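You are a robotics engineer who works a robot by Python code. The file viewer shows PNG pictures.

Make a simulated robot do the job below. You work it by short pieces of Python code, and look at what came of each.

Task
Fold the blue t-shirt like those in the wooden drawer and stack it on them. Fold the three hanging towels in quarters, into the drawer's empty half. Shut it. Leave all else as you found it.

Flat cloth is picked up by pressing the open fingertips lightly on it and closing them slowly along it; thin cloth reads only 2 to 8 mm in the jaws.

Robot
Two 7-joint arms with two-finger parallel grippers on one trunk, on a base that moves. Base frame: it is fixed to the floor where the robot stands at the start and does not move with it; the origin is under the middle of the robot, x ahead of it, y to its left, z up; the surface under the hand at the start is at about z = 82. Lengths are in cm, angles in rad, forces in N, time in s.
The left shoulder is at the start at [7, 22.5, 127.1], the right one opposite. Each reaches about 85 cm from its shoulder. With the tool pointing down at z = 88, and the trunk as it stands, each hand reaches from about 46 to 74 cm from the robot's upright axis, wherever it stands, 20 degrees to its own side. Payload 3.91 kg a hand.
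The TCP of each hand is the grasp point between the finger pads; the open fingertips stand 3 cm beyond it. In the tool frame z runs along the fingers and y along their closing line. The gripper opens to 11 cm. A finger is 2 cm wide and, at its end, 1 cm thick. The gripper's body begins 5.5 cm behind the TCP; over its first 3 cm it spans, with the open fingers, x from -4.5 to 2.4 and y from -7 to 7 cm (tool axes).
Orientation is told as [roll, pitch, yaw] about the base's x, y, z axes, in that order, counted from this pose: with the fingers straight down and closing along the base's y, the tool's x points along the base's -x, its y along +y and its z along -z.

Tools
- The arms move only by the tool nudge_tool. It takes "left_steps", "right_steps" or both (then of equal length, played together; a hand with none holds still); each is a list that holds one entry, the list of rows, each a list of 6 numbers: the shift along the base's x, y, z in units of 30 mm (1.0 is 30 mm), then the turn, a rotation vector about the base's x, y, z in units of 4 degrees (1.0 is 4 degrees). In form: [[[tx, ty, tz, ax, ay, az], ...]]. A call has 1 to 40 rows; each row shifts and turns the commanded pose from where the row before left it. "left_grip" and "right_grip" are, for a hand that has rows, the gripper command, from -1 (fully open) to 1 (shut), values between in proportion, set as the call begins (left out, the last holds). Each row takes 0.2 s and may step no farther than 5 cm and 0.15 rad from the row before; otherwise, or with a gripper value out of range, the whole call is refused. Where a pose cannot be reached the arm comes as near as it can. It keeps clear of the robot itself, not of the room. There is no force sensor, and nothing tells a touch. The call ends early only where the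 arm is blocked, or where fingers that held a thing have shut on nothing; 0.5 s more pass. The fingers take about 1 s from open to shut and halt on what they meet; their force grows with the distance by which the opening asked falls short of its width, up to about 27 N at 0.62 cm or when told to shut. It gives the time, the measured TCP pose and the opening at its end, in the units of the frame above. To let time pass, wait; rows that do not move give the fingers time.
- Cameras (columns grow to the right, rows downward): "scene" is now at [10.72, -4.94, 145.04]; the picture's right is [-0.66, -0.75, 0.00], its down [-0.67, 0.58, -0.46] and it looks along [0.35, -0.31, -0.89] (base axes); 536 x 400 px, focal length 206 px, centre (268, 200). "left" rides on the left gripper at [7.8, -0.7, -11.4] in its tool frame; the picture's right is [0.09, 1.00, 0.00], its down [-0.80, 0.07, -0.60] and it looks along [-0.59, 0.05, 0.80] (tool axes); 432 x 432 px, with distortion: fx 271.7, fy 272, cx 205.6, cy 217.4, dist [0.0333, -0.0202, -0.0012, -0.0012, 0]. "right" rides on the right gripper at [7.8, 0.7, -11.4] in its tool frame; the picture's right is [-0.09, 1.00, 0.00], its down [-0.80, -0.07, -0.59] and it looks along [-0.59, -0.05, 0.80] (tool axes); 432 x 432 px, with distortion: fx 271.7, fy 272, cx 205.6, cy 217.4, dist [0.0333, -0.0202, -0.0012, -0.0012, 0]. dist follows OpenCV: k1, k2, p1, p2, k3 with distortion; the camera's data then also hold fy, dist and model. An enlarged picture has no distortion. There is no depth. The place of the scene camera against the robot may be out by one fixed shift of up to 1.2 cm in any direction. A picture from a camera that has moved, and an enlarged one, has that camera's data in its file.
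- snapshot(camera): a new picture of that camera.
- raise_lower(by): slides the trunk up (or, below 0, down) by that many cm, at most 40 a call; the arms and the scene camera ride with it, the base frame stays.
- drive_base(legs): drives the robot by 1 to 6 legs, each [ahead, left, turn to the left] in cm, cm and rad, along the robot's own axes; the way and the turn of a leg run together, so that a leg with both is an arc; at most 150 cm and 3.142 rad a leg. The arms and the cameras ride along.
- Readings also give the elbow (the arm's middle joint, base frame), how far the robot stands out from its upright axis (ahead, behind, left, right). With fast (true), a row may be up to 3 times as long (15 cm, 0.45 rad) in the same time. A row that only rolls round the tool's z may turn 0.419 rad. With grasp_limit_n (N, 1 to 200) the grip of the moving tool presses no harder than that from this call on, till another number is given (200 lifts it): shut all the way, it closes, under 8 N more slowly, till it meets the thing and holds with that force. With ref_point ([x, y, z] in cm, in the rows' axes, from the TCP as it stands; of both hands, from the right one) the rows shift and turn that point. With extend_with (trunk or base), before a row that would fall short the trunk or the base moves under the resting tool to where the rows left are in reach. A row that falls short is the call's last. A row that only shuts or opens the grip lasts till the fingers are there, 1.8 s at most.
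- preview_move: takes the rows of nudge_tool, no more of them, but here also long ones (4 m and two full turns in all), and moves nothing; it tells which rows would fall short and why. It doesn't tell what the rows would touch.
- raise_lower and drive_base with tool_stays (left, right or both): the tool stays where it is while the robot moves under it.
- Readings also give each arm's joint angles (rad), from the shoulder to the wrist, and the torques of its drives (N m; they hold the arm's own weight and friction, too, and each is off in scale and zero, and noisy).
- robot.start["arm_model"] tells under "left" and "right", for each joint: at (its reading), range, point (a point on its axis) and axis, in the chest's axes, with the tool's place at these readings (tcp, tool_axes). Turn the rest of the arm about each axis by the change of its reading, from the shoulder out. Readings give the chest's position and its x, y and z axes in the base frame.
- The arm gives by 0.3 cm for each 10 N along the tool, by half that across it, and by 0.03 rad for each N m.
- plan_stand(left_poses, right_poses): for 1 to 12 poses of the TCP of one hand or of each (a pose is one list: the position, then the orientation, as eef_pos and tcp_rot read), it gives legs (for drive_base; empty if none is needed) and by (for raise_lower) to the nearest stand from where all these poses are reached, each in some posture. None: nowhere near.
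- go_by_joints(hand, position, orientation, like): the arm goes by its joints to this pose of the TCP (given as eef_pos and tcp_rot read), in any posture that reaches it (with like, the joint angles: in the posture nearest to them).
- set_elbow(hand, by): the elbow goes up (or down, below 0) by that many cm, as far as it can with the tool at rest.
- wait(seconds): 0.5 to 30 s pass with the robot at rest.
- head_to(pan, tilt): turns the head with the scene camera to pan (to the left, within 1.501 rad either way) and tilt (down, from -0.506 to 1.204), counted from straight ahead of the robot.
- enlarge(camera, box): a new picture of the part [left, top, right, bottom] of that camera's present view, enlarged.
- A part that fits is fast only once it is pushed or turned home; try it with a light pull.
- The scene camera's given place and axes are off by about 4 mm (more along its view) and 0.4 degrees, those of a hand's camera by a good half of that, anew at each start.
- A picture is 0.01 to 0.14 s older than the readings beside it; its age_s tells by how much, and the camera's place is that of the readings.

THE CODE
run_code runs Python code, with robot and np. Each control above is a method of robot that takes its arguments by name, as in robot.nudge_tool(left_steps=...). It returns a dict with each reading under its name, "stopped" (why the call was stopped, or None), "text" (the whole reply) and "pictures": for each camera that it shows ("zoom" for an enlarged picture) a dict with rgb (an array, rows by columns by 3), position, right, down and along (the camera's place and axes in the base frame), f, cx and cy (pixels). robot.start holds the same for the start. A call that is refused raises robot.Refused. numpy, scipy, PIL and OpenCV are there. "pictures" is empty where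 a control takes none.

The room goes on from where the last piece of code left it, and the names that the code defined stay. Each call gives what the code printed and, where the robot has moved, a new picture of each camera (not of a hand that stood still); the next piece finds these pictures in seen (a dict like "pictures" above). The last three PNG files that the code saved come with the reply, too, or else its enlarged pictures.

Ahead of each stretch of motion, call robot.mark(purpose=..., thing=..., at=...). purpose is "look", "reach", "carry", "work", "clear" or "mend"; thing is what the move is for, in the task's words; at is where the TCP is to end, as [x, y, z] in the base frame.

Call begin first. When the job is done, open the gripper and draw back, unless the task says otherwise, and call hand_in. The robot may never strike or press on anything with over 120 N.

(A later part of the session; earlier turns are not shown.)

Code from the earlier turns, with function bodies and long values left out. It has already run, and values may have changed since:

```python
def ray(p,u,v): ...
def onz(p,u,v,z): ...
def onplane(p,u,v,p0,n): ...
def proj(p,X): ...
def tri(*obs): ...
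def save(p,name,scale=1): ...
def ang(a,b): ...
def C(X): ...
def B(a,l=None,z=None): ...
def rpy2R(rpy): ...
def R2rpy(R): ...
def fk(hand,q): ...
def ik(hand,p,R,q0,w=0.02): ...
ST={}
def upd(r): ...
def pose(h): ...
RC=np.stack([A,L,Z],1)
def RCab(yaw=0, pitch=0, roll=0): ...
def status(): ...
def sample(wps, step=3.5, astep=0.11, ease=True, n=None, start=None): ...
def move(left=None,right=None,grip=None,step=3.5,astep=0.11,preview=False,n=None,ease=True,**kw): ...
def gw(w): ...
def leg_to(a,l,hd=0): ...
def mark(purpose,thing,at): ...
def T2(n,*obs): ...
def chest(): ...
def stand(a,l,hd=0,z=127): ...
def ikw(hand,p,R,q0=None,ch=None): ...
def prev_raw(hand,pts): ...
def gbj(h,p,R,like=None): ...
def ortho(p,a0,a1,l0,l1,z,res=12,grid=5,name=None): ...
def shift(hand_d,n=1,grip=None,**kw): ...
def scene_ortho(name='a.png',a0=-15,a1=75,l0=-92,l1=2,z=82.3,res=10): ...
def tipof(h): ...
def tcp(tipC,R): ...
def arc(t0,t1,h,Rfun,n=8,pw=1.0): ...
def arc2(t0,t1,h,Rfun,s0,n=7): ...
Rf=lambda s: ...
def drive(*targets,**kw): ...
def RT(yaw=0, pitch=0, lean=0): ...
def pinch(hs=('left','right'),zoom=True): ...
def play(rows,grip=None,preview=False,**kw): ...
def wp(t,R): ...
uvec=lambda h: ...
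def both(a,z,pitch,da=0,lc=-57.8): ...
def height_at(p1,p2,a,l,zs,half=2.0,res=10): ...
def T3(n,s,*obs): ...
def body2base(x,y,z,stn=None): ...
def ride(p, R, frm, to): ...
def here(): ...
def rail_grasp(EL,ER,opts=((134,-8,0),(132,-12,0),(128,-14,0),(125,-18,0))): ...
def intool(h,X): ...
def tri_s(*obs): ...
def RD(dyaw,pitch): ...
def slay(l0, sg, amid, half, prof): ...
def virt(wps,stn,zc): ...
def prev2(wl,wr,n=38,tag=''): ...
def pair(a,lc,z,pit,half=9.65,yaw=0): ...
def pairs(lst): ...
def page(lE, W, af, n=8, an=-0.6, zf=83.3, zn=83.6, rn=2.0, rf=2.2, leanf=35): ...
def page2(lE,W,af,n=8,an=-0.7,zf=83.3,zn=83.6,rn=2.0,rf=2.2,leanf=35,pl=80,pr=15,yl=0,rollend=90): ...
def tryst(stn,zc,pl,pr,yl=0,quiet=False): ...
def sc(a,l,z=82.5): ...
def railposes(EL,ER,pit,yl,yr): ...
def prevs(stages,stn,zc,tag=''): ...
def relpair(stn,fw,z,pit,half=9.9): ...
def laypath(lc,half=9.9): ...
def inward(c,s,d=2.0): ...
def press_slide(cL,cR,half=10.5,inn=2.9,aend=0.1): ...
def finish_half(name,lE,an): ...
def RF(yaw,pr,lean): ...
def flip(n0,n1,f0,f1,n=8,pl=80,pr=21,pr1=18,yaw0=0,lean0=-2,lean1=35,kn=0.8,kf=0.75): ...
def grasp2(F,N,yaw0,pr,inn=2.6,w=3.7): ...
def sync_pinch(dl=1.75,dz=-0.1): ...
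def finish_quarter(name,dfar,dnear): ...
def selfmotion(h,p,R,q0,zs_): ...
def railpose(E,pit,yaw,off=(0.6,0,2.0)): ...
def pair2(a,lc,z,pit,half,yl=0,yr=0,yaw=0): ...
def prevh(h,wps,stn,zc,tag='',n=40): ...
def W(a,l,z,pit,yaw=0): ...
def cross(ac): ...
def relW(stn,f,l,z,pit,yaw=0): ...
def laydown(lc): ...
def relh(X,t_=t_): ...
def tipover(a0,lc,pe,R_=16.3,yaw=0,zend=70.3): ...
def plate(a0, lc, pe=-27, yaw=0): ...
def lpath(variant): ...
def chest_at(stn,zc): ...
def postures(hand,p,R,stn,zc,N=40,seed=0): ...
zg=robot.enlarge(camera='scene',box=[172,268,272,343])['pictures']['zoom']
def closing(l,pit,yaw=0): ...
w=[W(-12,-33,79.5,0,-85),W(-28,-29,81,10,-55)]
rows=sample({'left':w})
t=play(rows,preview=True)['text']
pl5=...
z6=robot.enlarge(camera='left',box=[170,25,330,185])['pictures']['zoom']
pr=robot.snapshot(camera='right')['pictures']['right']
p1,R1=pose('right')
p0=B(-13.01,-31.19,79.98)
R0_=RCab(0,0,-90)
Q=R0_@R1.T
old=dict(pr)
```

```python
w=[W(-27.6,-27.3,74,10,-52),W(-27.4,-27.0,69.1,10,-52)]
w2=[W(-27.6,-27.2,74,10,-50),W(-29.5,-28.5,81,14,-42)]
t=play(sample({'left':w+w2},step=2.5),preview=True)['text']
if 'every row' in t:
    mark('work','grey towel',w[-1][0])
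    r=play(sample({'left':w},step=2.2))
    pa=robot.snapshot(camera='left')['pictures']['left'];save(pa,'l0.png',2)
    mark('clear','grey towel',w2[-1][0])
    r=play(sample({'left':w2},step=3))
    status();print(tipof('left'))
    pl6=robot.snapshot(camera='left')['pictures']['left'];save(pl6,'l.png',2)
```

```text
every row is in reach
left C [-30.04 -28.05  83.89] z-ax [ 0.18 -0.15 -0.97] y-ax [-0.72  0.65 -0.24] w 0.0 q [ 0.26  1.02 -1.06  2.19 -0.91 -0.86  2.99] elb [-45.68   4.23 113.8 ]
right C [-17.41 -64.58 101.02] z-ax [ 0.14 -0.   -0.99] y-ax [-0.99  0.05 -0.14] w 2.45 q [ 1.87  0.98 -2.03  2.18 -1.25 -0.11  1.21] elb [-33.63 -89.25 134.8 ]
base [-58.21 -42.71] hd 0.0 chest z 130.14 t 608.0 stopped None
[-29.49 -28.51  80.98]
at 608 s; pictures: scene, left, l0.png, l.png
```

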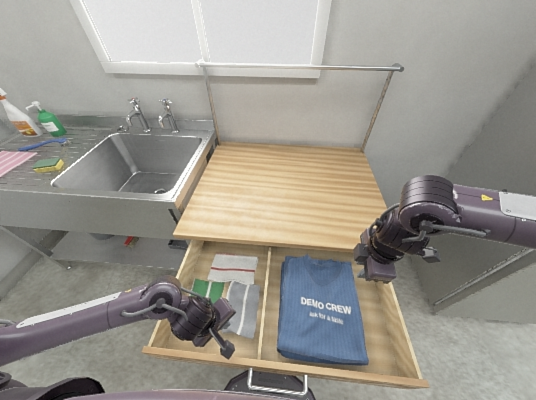

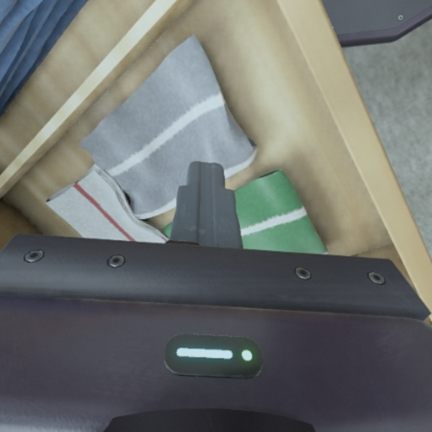

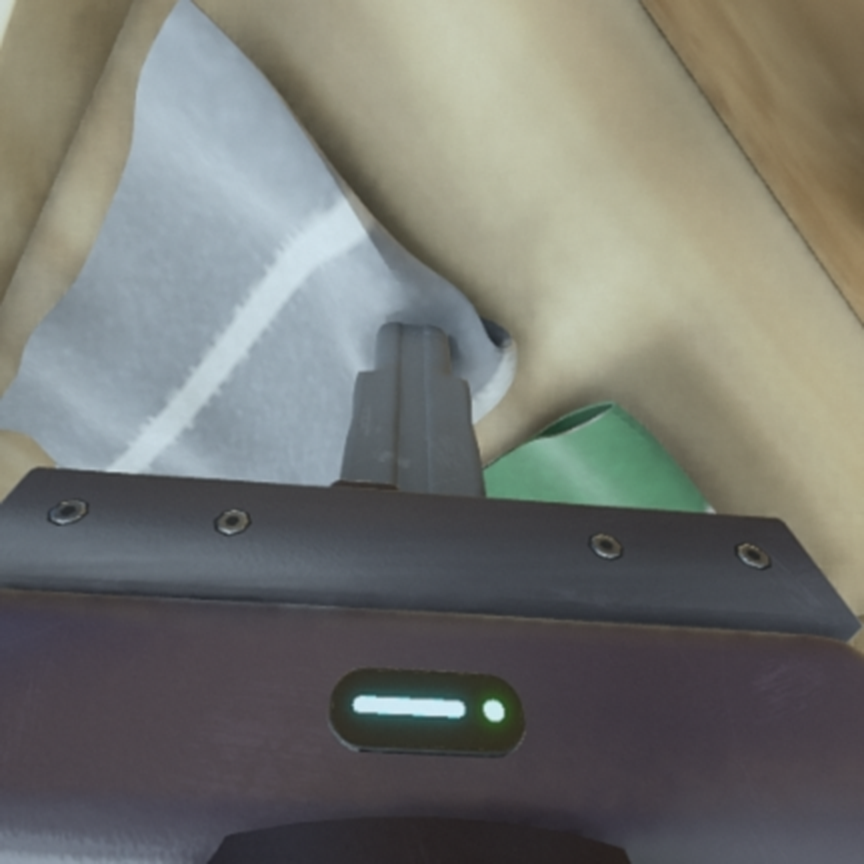

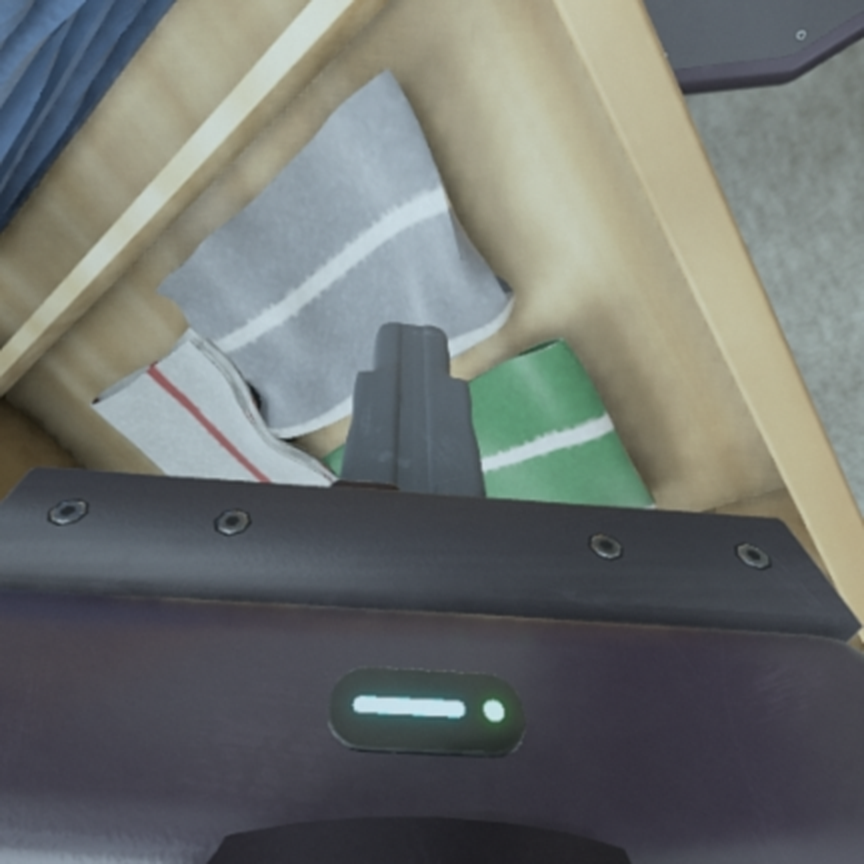

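```python
best=None
for l,pit in ((-33,42),(-31,42),(-33,46),(-29,44)):
    w=[W(-37.8,l+2,82.5,pit-6,-12),W(-41,l,79.8,pit,0),W(-40.3,l,75.8,pit,0)]
    push=[W(-20,l,75.8,pit+4),W(0.1,l,75.8,pit+8)]
    print(l,pit,end=' ')
    rows=sample({'left':w+push},step=3.5,astep=0.12)
    t=play(rows,preview=True)['text']
    if 'every row' in t and best is None: best=(w,push,l,pit)
if best:
    w,push,l,pit=best
    mark('reach','wooden drawer',w[-1][0])
    r=play(sample({'left':w},step=3.0,astep=0.11))
    status();print(tipof('left'))
    zz=scene_ortho('a.png',-46,10,-86,-2,69.5,res=12)
```

```text
-33 42 every row is in reach
-31 42 every row is in reach
-33 46 left hand would fall short: row 10 (row 10: the arm would meet the robot's body; short by 1.1 cm and 0.0 rad; another posture of the arm reaches the last pose; with extend_with the robot looks for a place from which the rows are in reach)
-29 44 every row is in reach
left C [-42.39 -33.01  78.06] z-ax [ 0.67 -0.   -0.74] y-ax [-0.74 -0.   -0.67] w 0.0 q [-0.46  0.58 -1.38  1.86  1.26 -0.41  1.9 ] elb [-62.44  -5.68 106.5 ]
right C [-17.42 -64.62 101.02] z-ax [ 0.14 -0.   -0.99] y-ax [-0.99  0.05 -0.14] w 2.45 q [ 1.87  0.98 -2.03  2.18 -1.25 -0.11  1.21] elb [-33.5 -89.2 134.8]
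base [-58.21 -42.71] hd 0.0 chest z 130.14 t 610.6 stopped None
[-40.37 -33.02  75.84]
at 611 s; pictures: scene, left, a.png
```

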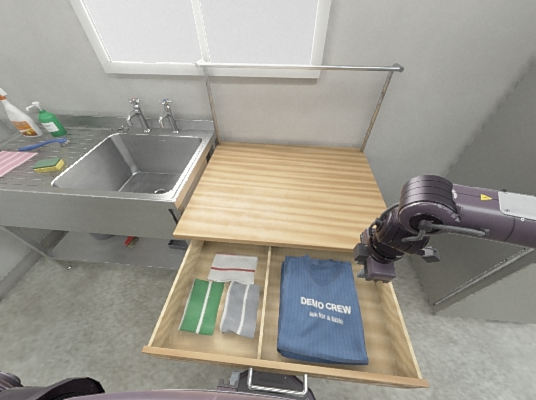

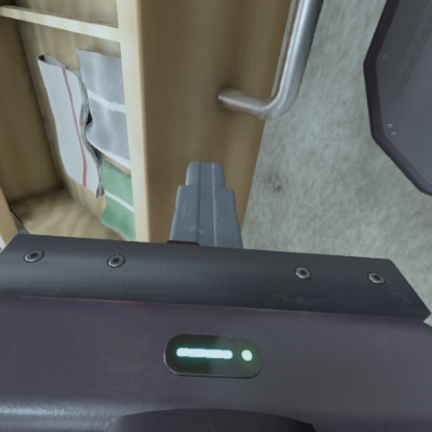

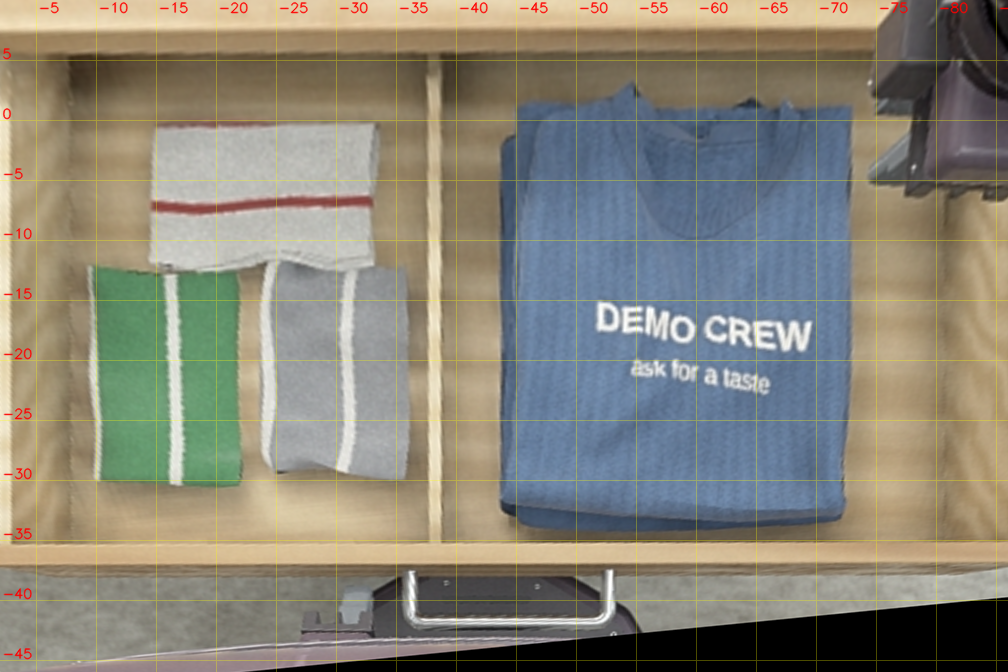

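```python
push=[W(-20,-33,75.8,45),W(-3,-33,75.8,48)]
rows=sample({'left':push},step=2.2)
rows2=sample({'left':[W(-0.1,-33,75.8,48)]},step=0.75,start={'left':push[-1]})
R_={'left':np.vstack([rows['left'],rows2['left']])}
t=play(R_,preview=True)['text'];print(len(R_['left']))
if 'every row' in t:
    mark('work','wooden drawer',W(-0.1,-33,75.8,48)[0])
    r=play(R_)
    status();print(tipof('left'),ST.get('left_joint torques'))
    pl7=robot.snapshot(camera='left')['pictures']['left'];save(pl7,'l.png',2)
    zs=robot.enlarge(camera='scene',box=[160,205,410,300])['pictures']['zoom'];save(zs,'z.png',2)
```

```text
every row is in reach
25
left C [ -3.23 -32.83  77.79] z-ax [ 0.73  0.   -0.68] y-ax [-0.68 -0.   -0.73] w 0.0 q [ 0.21  0.32 -0.89  1.36  0.38 -0.7   2.22] elb [-43.87 -12.29 102.1 ]
right C [-17.54 -64.58 101.08] z-ax [ 0.14 -0.   -0.99] y-ax [-0.99  0.05 -0.14] w 2.45 q [ 1.87  0.97 -2.03  2.17 -1.25 -0.11  1.21] elb [-33.5 -89.2 134.7]
base [-58.21 -42.71] hd 0.0 chest z 130.13 t 615.9 stopped None
[ -1.03 -32.82  75.74] [16.95, -1.9, 6.53, 9.15, 1.05, 3.23, 0.02]
at 616 s; pictures: scene, left, l.png, z.png
```

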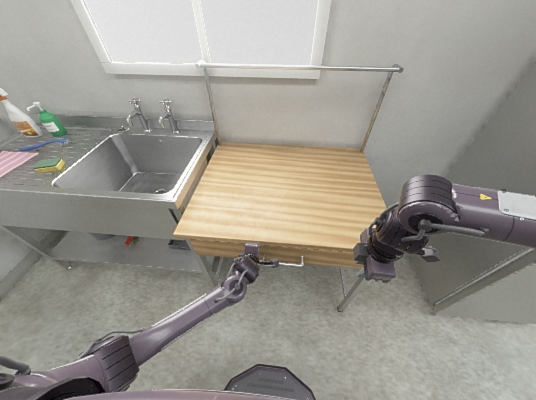

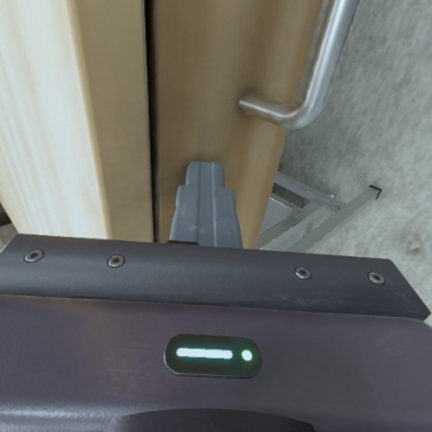

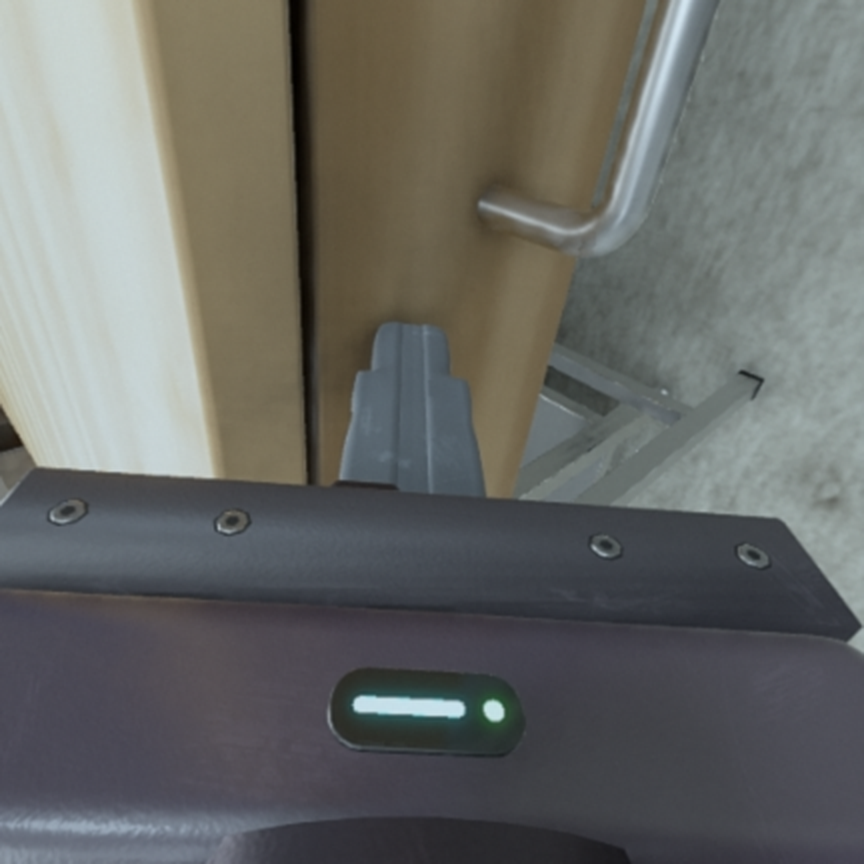

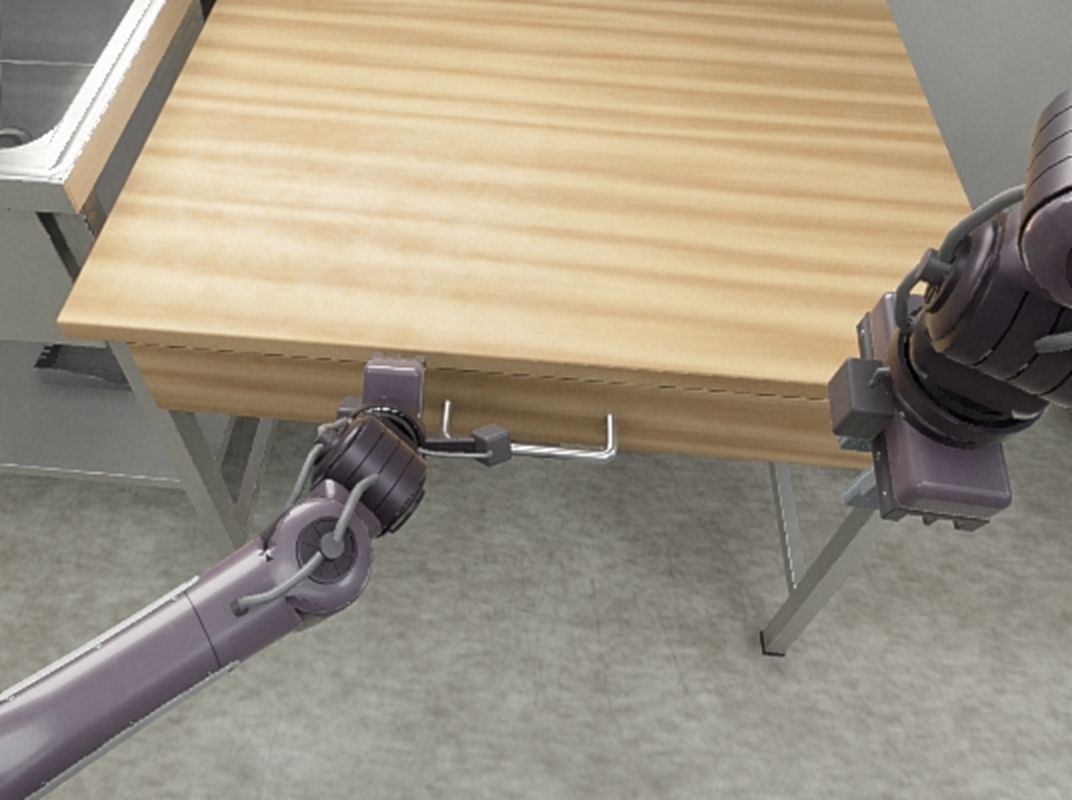

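```python
t0=tipof('left').copy()
mark('work','wooden drawer',W(0.5,-33,75.8,48)[0])
d=RC@np.array([0.7,0,0])
r=play({'left':np.array([[*(d/3/2),0,0,0]]*2)})
print(t0,tipof('left'),ST.get('left_joint torques'))
pl8=robot.snapshot(camera='left')['pictures']['left'];save(pl8,'l.png',2)
zs2=robot.enlarge(camera='scene',box=[160,205,410,300])['pictures']['zoom'];save(zs2,'z.png',2)
print(np.abs(zs2['rgb'].astype(float)-zs['rgb']).mean())
```

```text
[ -1.03 -32.82  75.74] [ -0.99 -32.82  75.75] [22.91, -2.82, 9.79, 8.52, 1.64, 4.45, -0.06]
3.0485416666666665
at 617 s; pictures: scene, l.png, z.png
```

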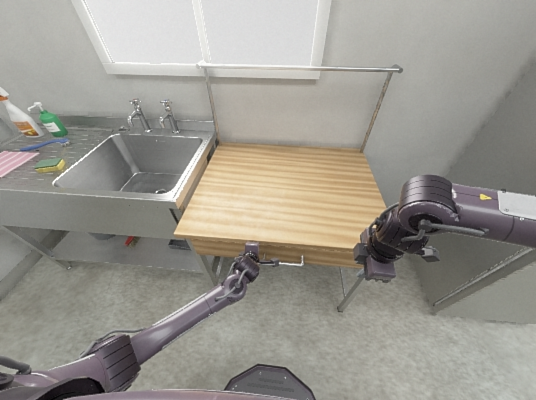

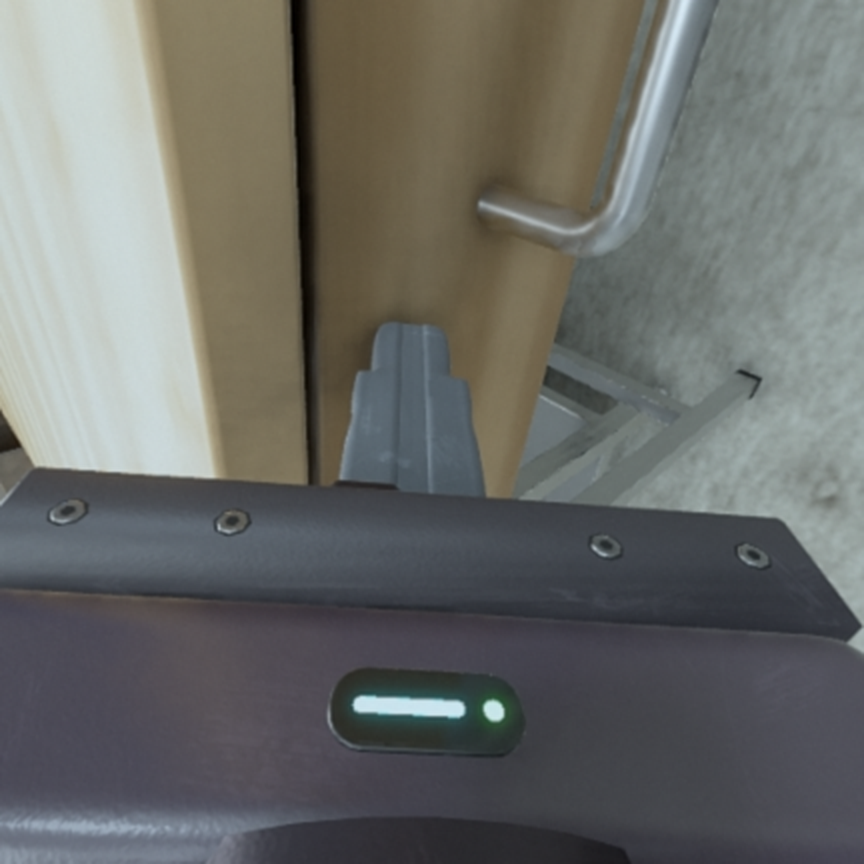

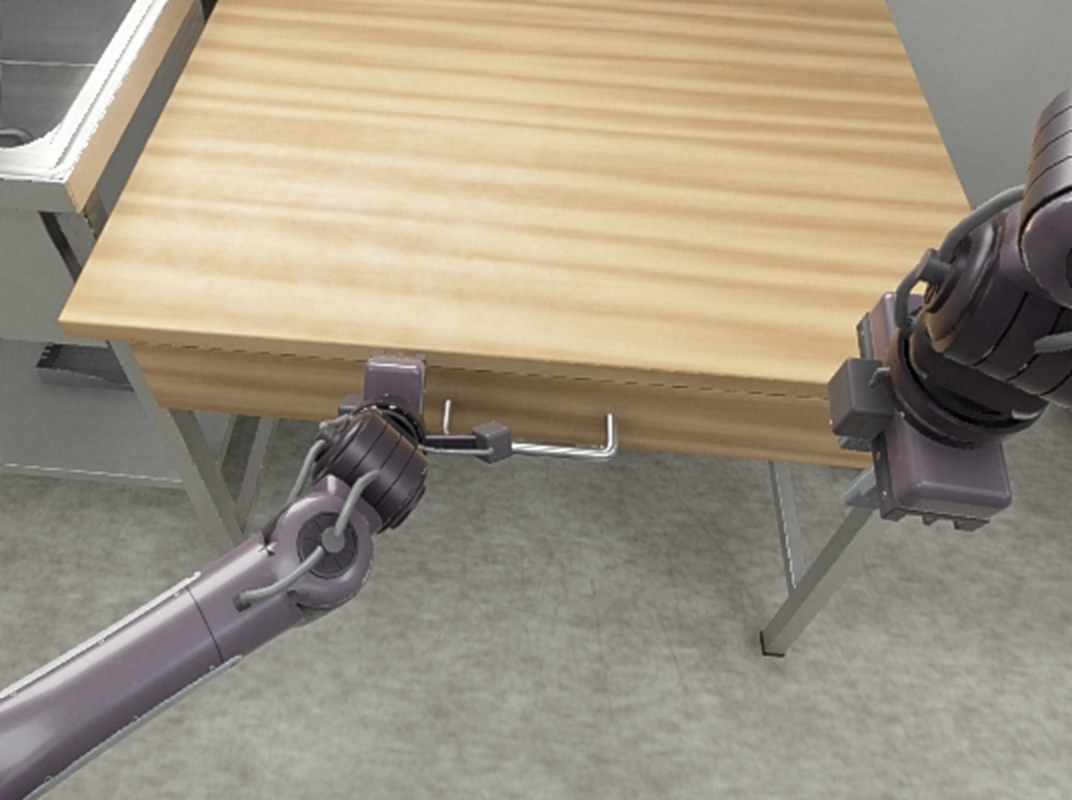

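```python
end=W(-20,-27,86,45)
mark('clear','wooden drawer',end[0])
d=RC@np.array([-6.0,0,0.6])
r=play({'left':np.array([[*(d/3*f),0,0,0] for f in (0.35,0.65)])})
rows=sample({'left':[end],'right':[(None,None)]})
t=play(rows,preview=True)['text']
if 'every row' in t:
    r=play(rows,grip={'left':-1,'right':-1})
status()
p=robot.snapshot(camera='scene')['pictures']['scene'];save(p,'s.png',2)
zs3=robot.enlarge(camera='scene',box=[160,205,410,300])['pictures']['zoom'];save(zs3,'z.png',2)
save(robot.start['pictures']['scene'],'start.png',2)
```

```text
every row is in reach
left C [-22.15 -26.95  88.18] z-ax [ 0.71  0.   -0.71] y-ax [-0.71  0.01 -0.71] w 10.98 q [-0.2   0.82 -1.02  2.2   0.88 -0.86  1.97] elb [-54.39   0.43 108.8 ]
right C [-17.41 -64.63 101.01] z-ax [ 0.14  0.   -0.99] y-ax [-0.99  0.05 -0.14] w 10.98 q [ 1.87  0.98 -2.03  2.18 -1.25 -0.11  1.21] elb [-33.72 -89.43 134.7 ]
base [-58.21 -42.71] hd 0.0 chest z 130.16 t 619.5 stopped None
at 619 s; pictures: scene, right, left, s.png, z.png, start.png
```

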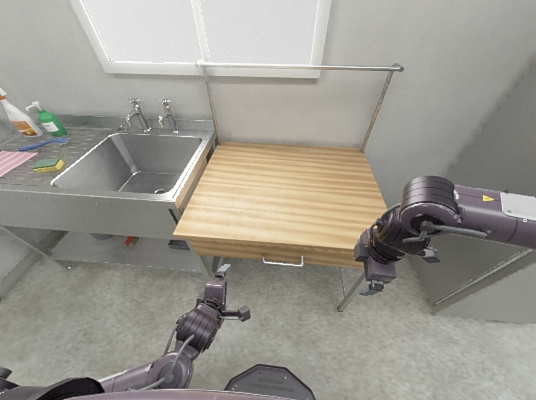

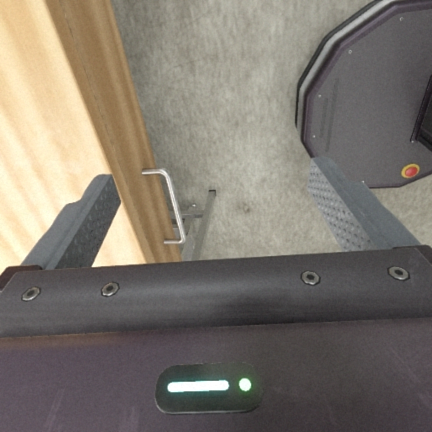

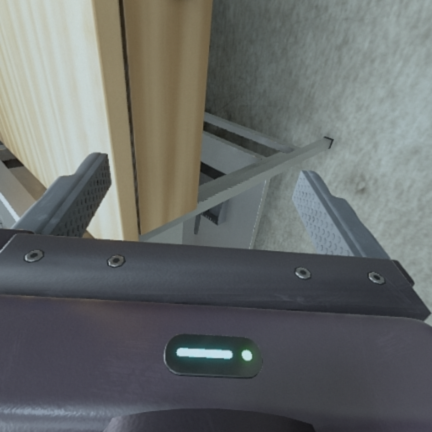

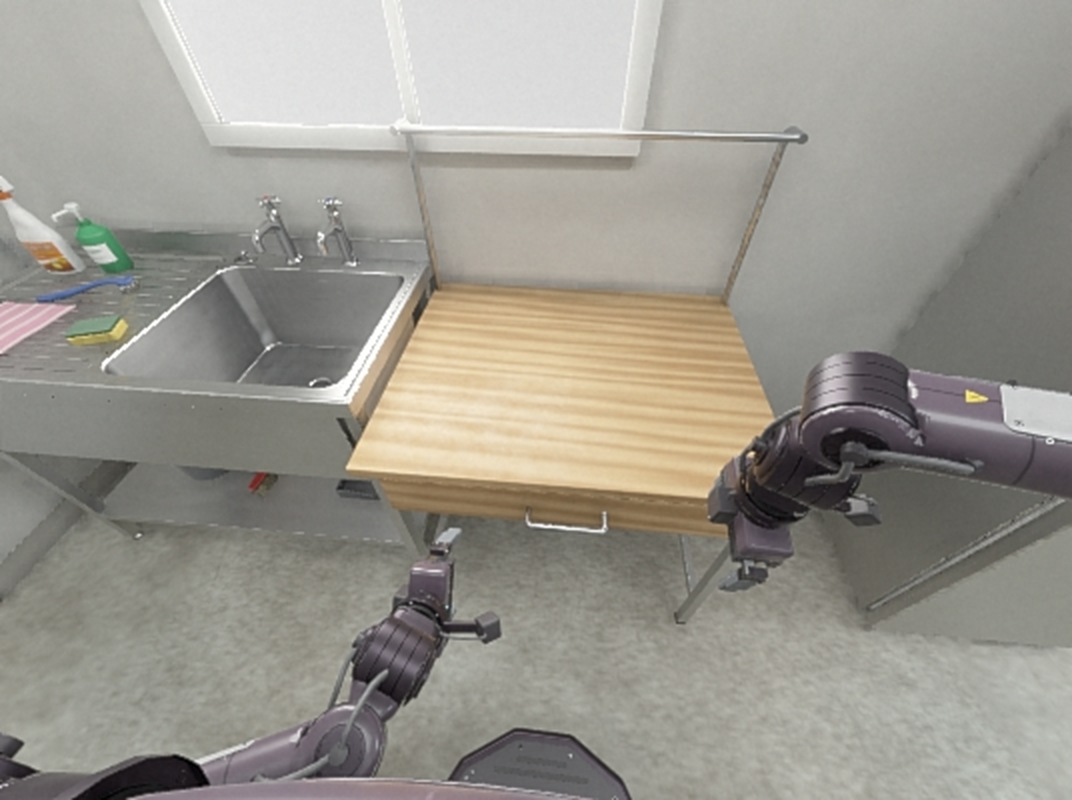

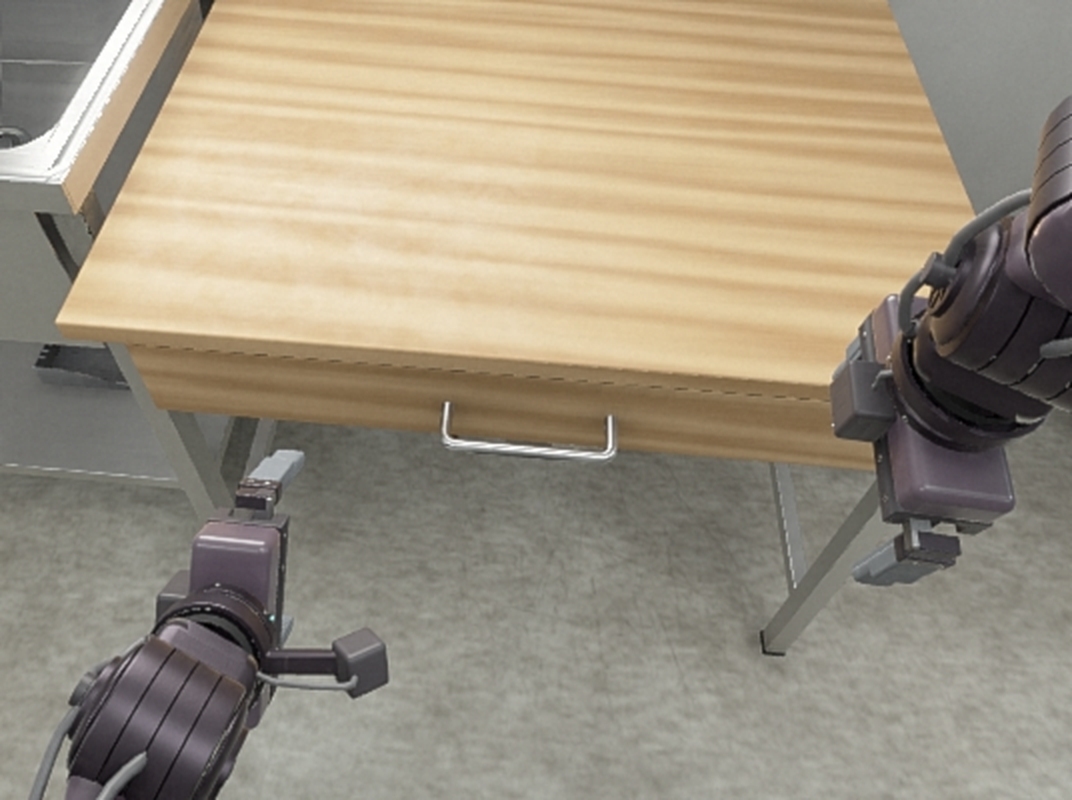

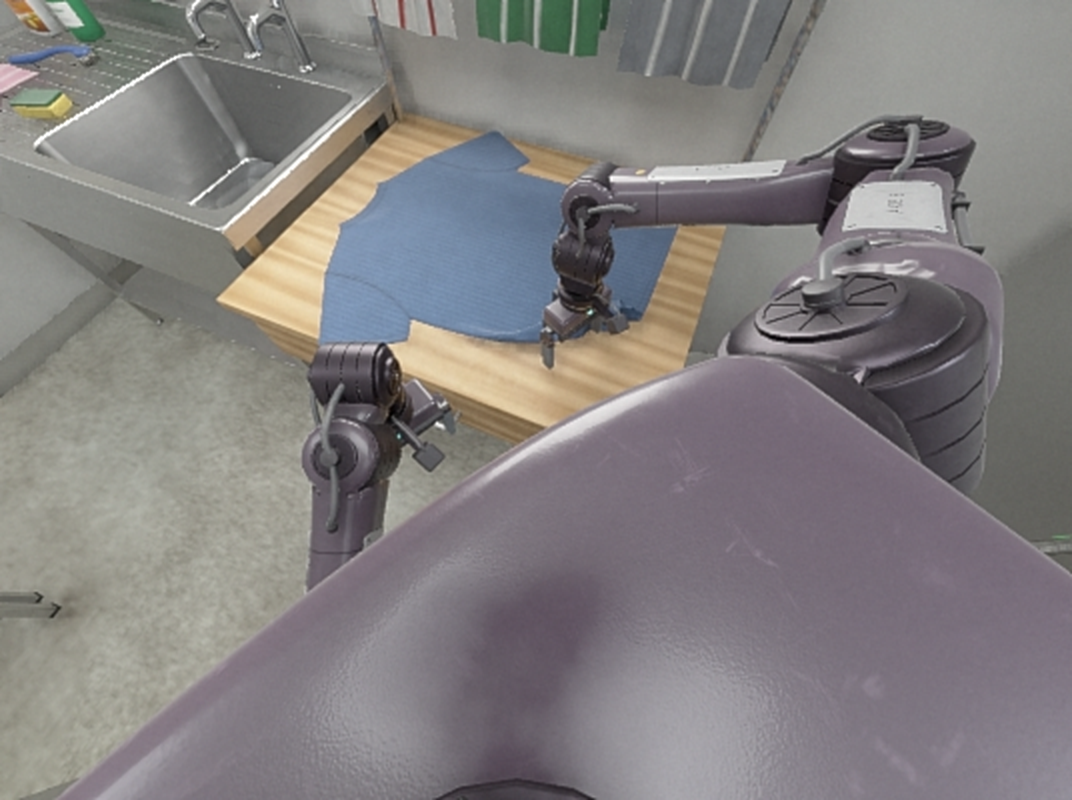

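Request:
hand_in()

```text
Handed in.
```

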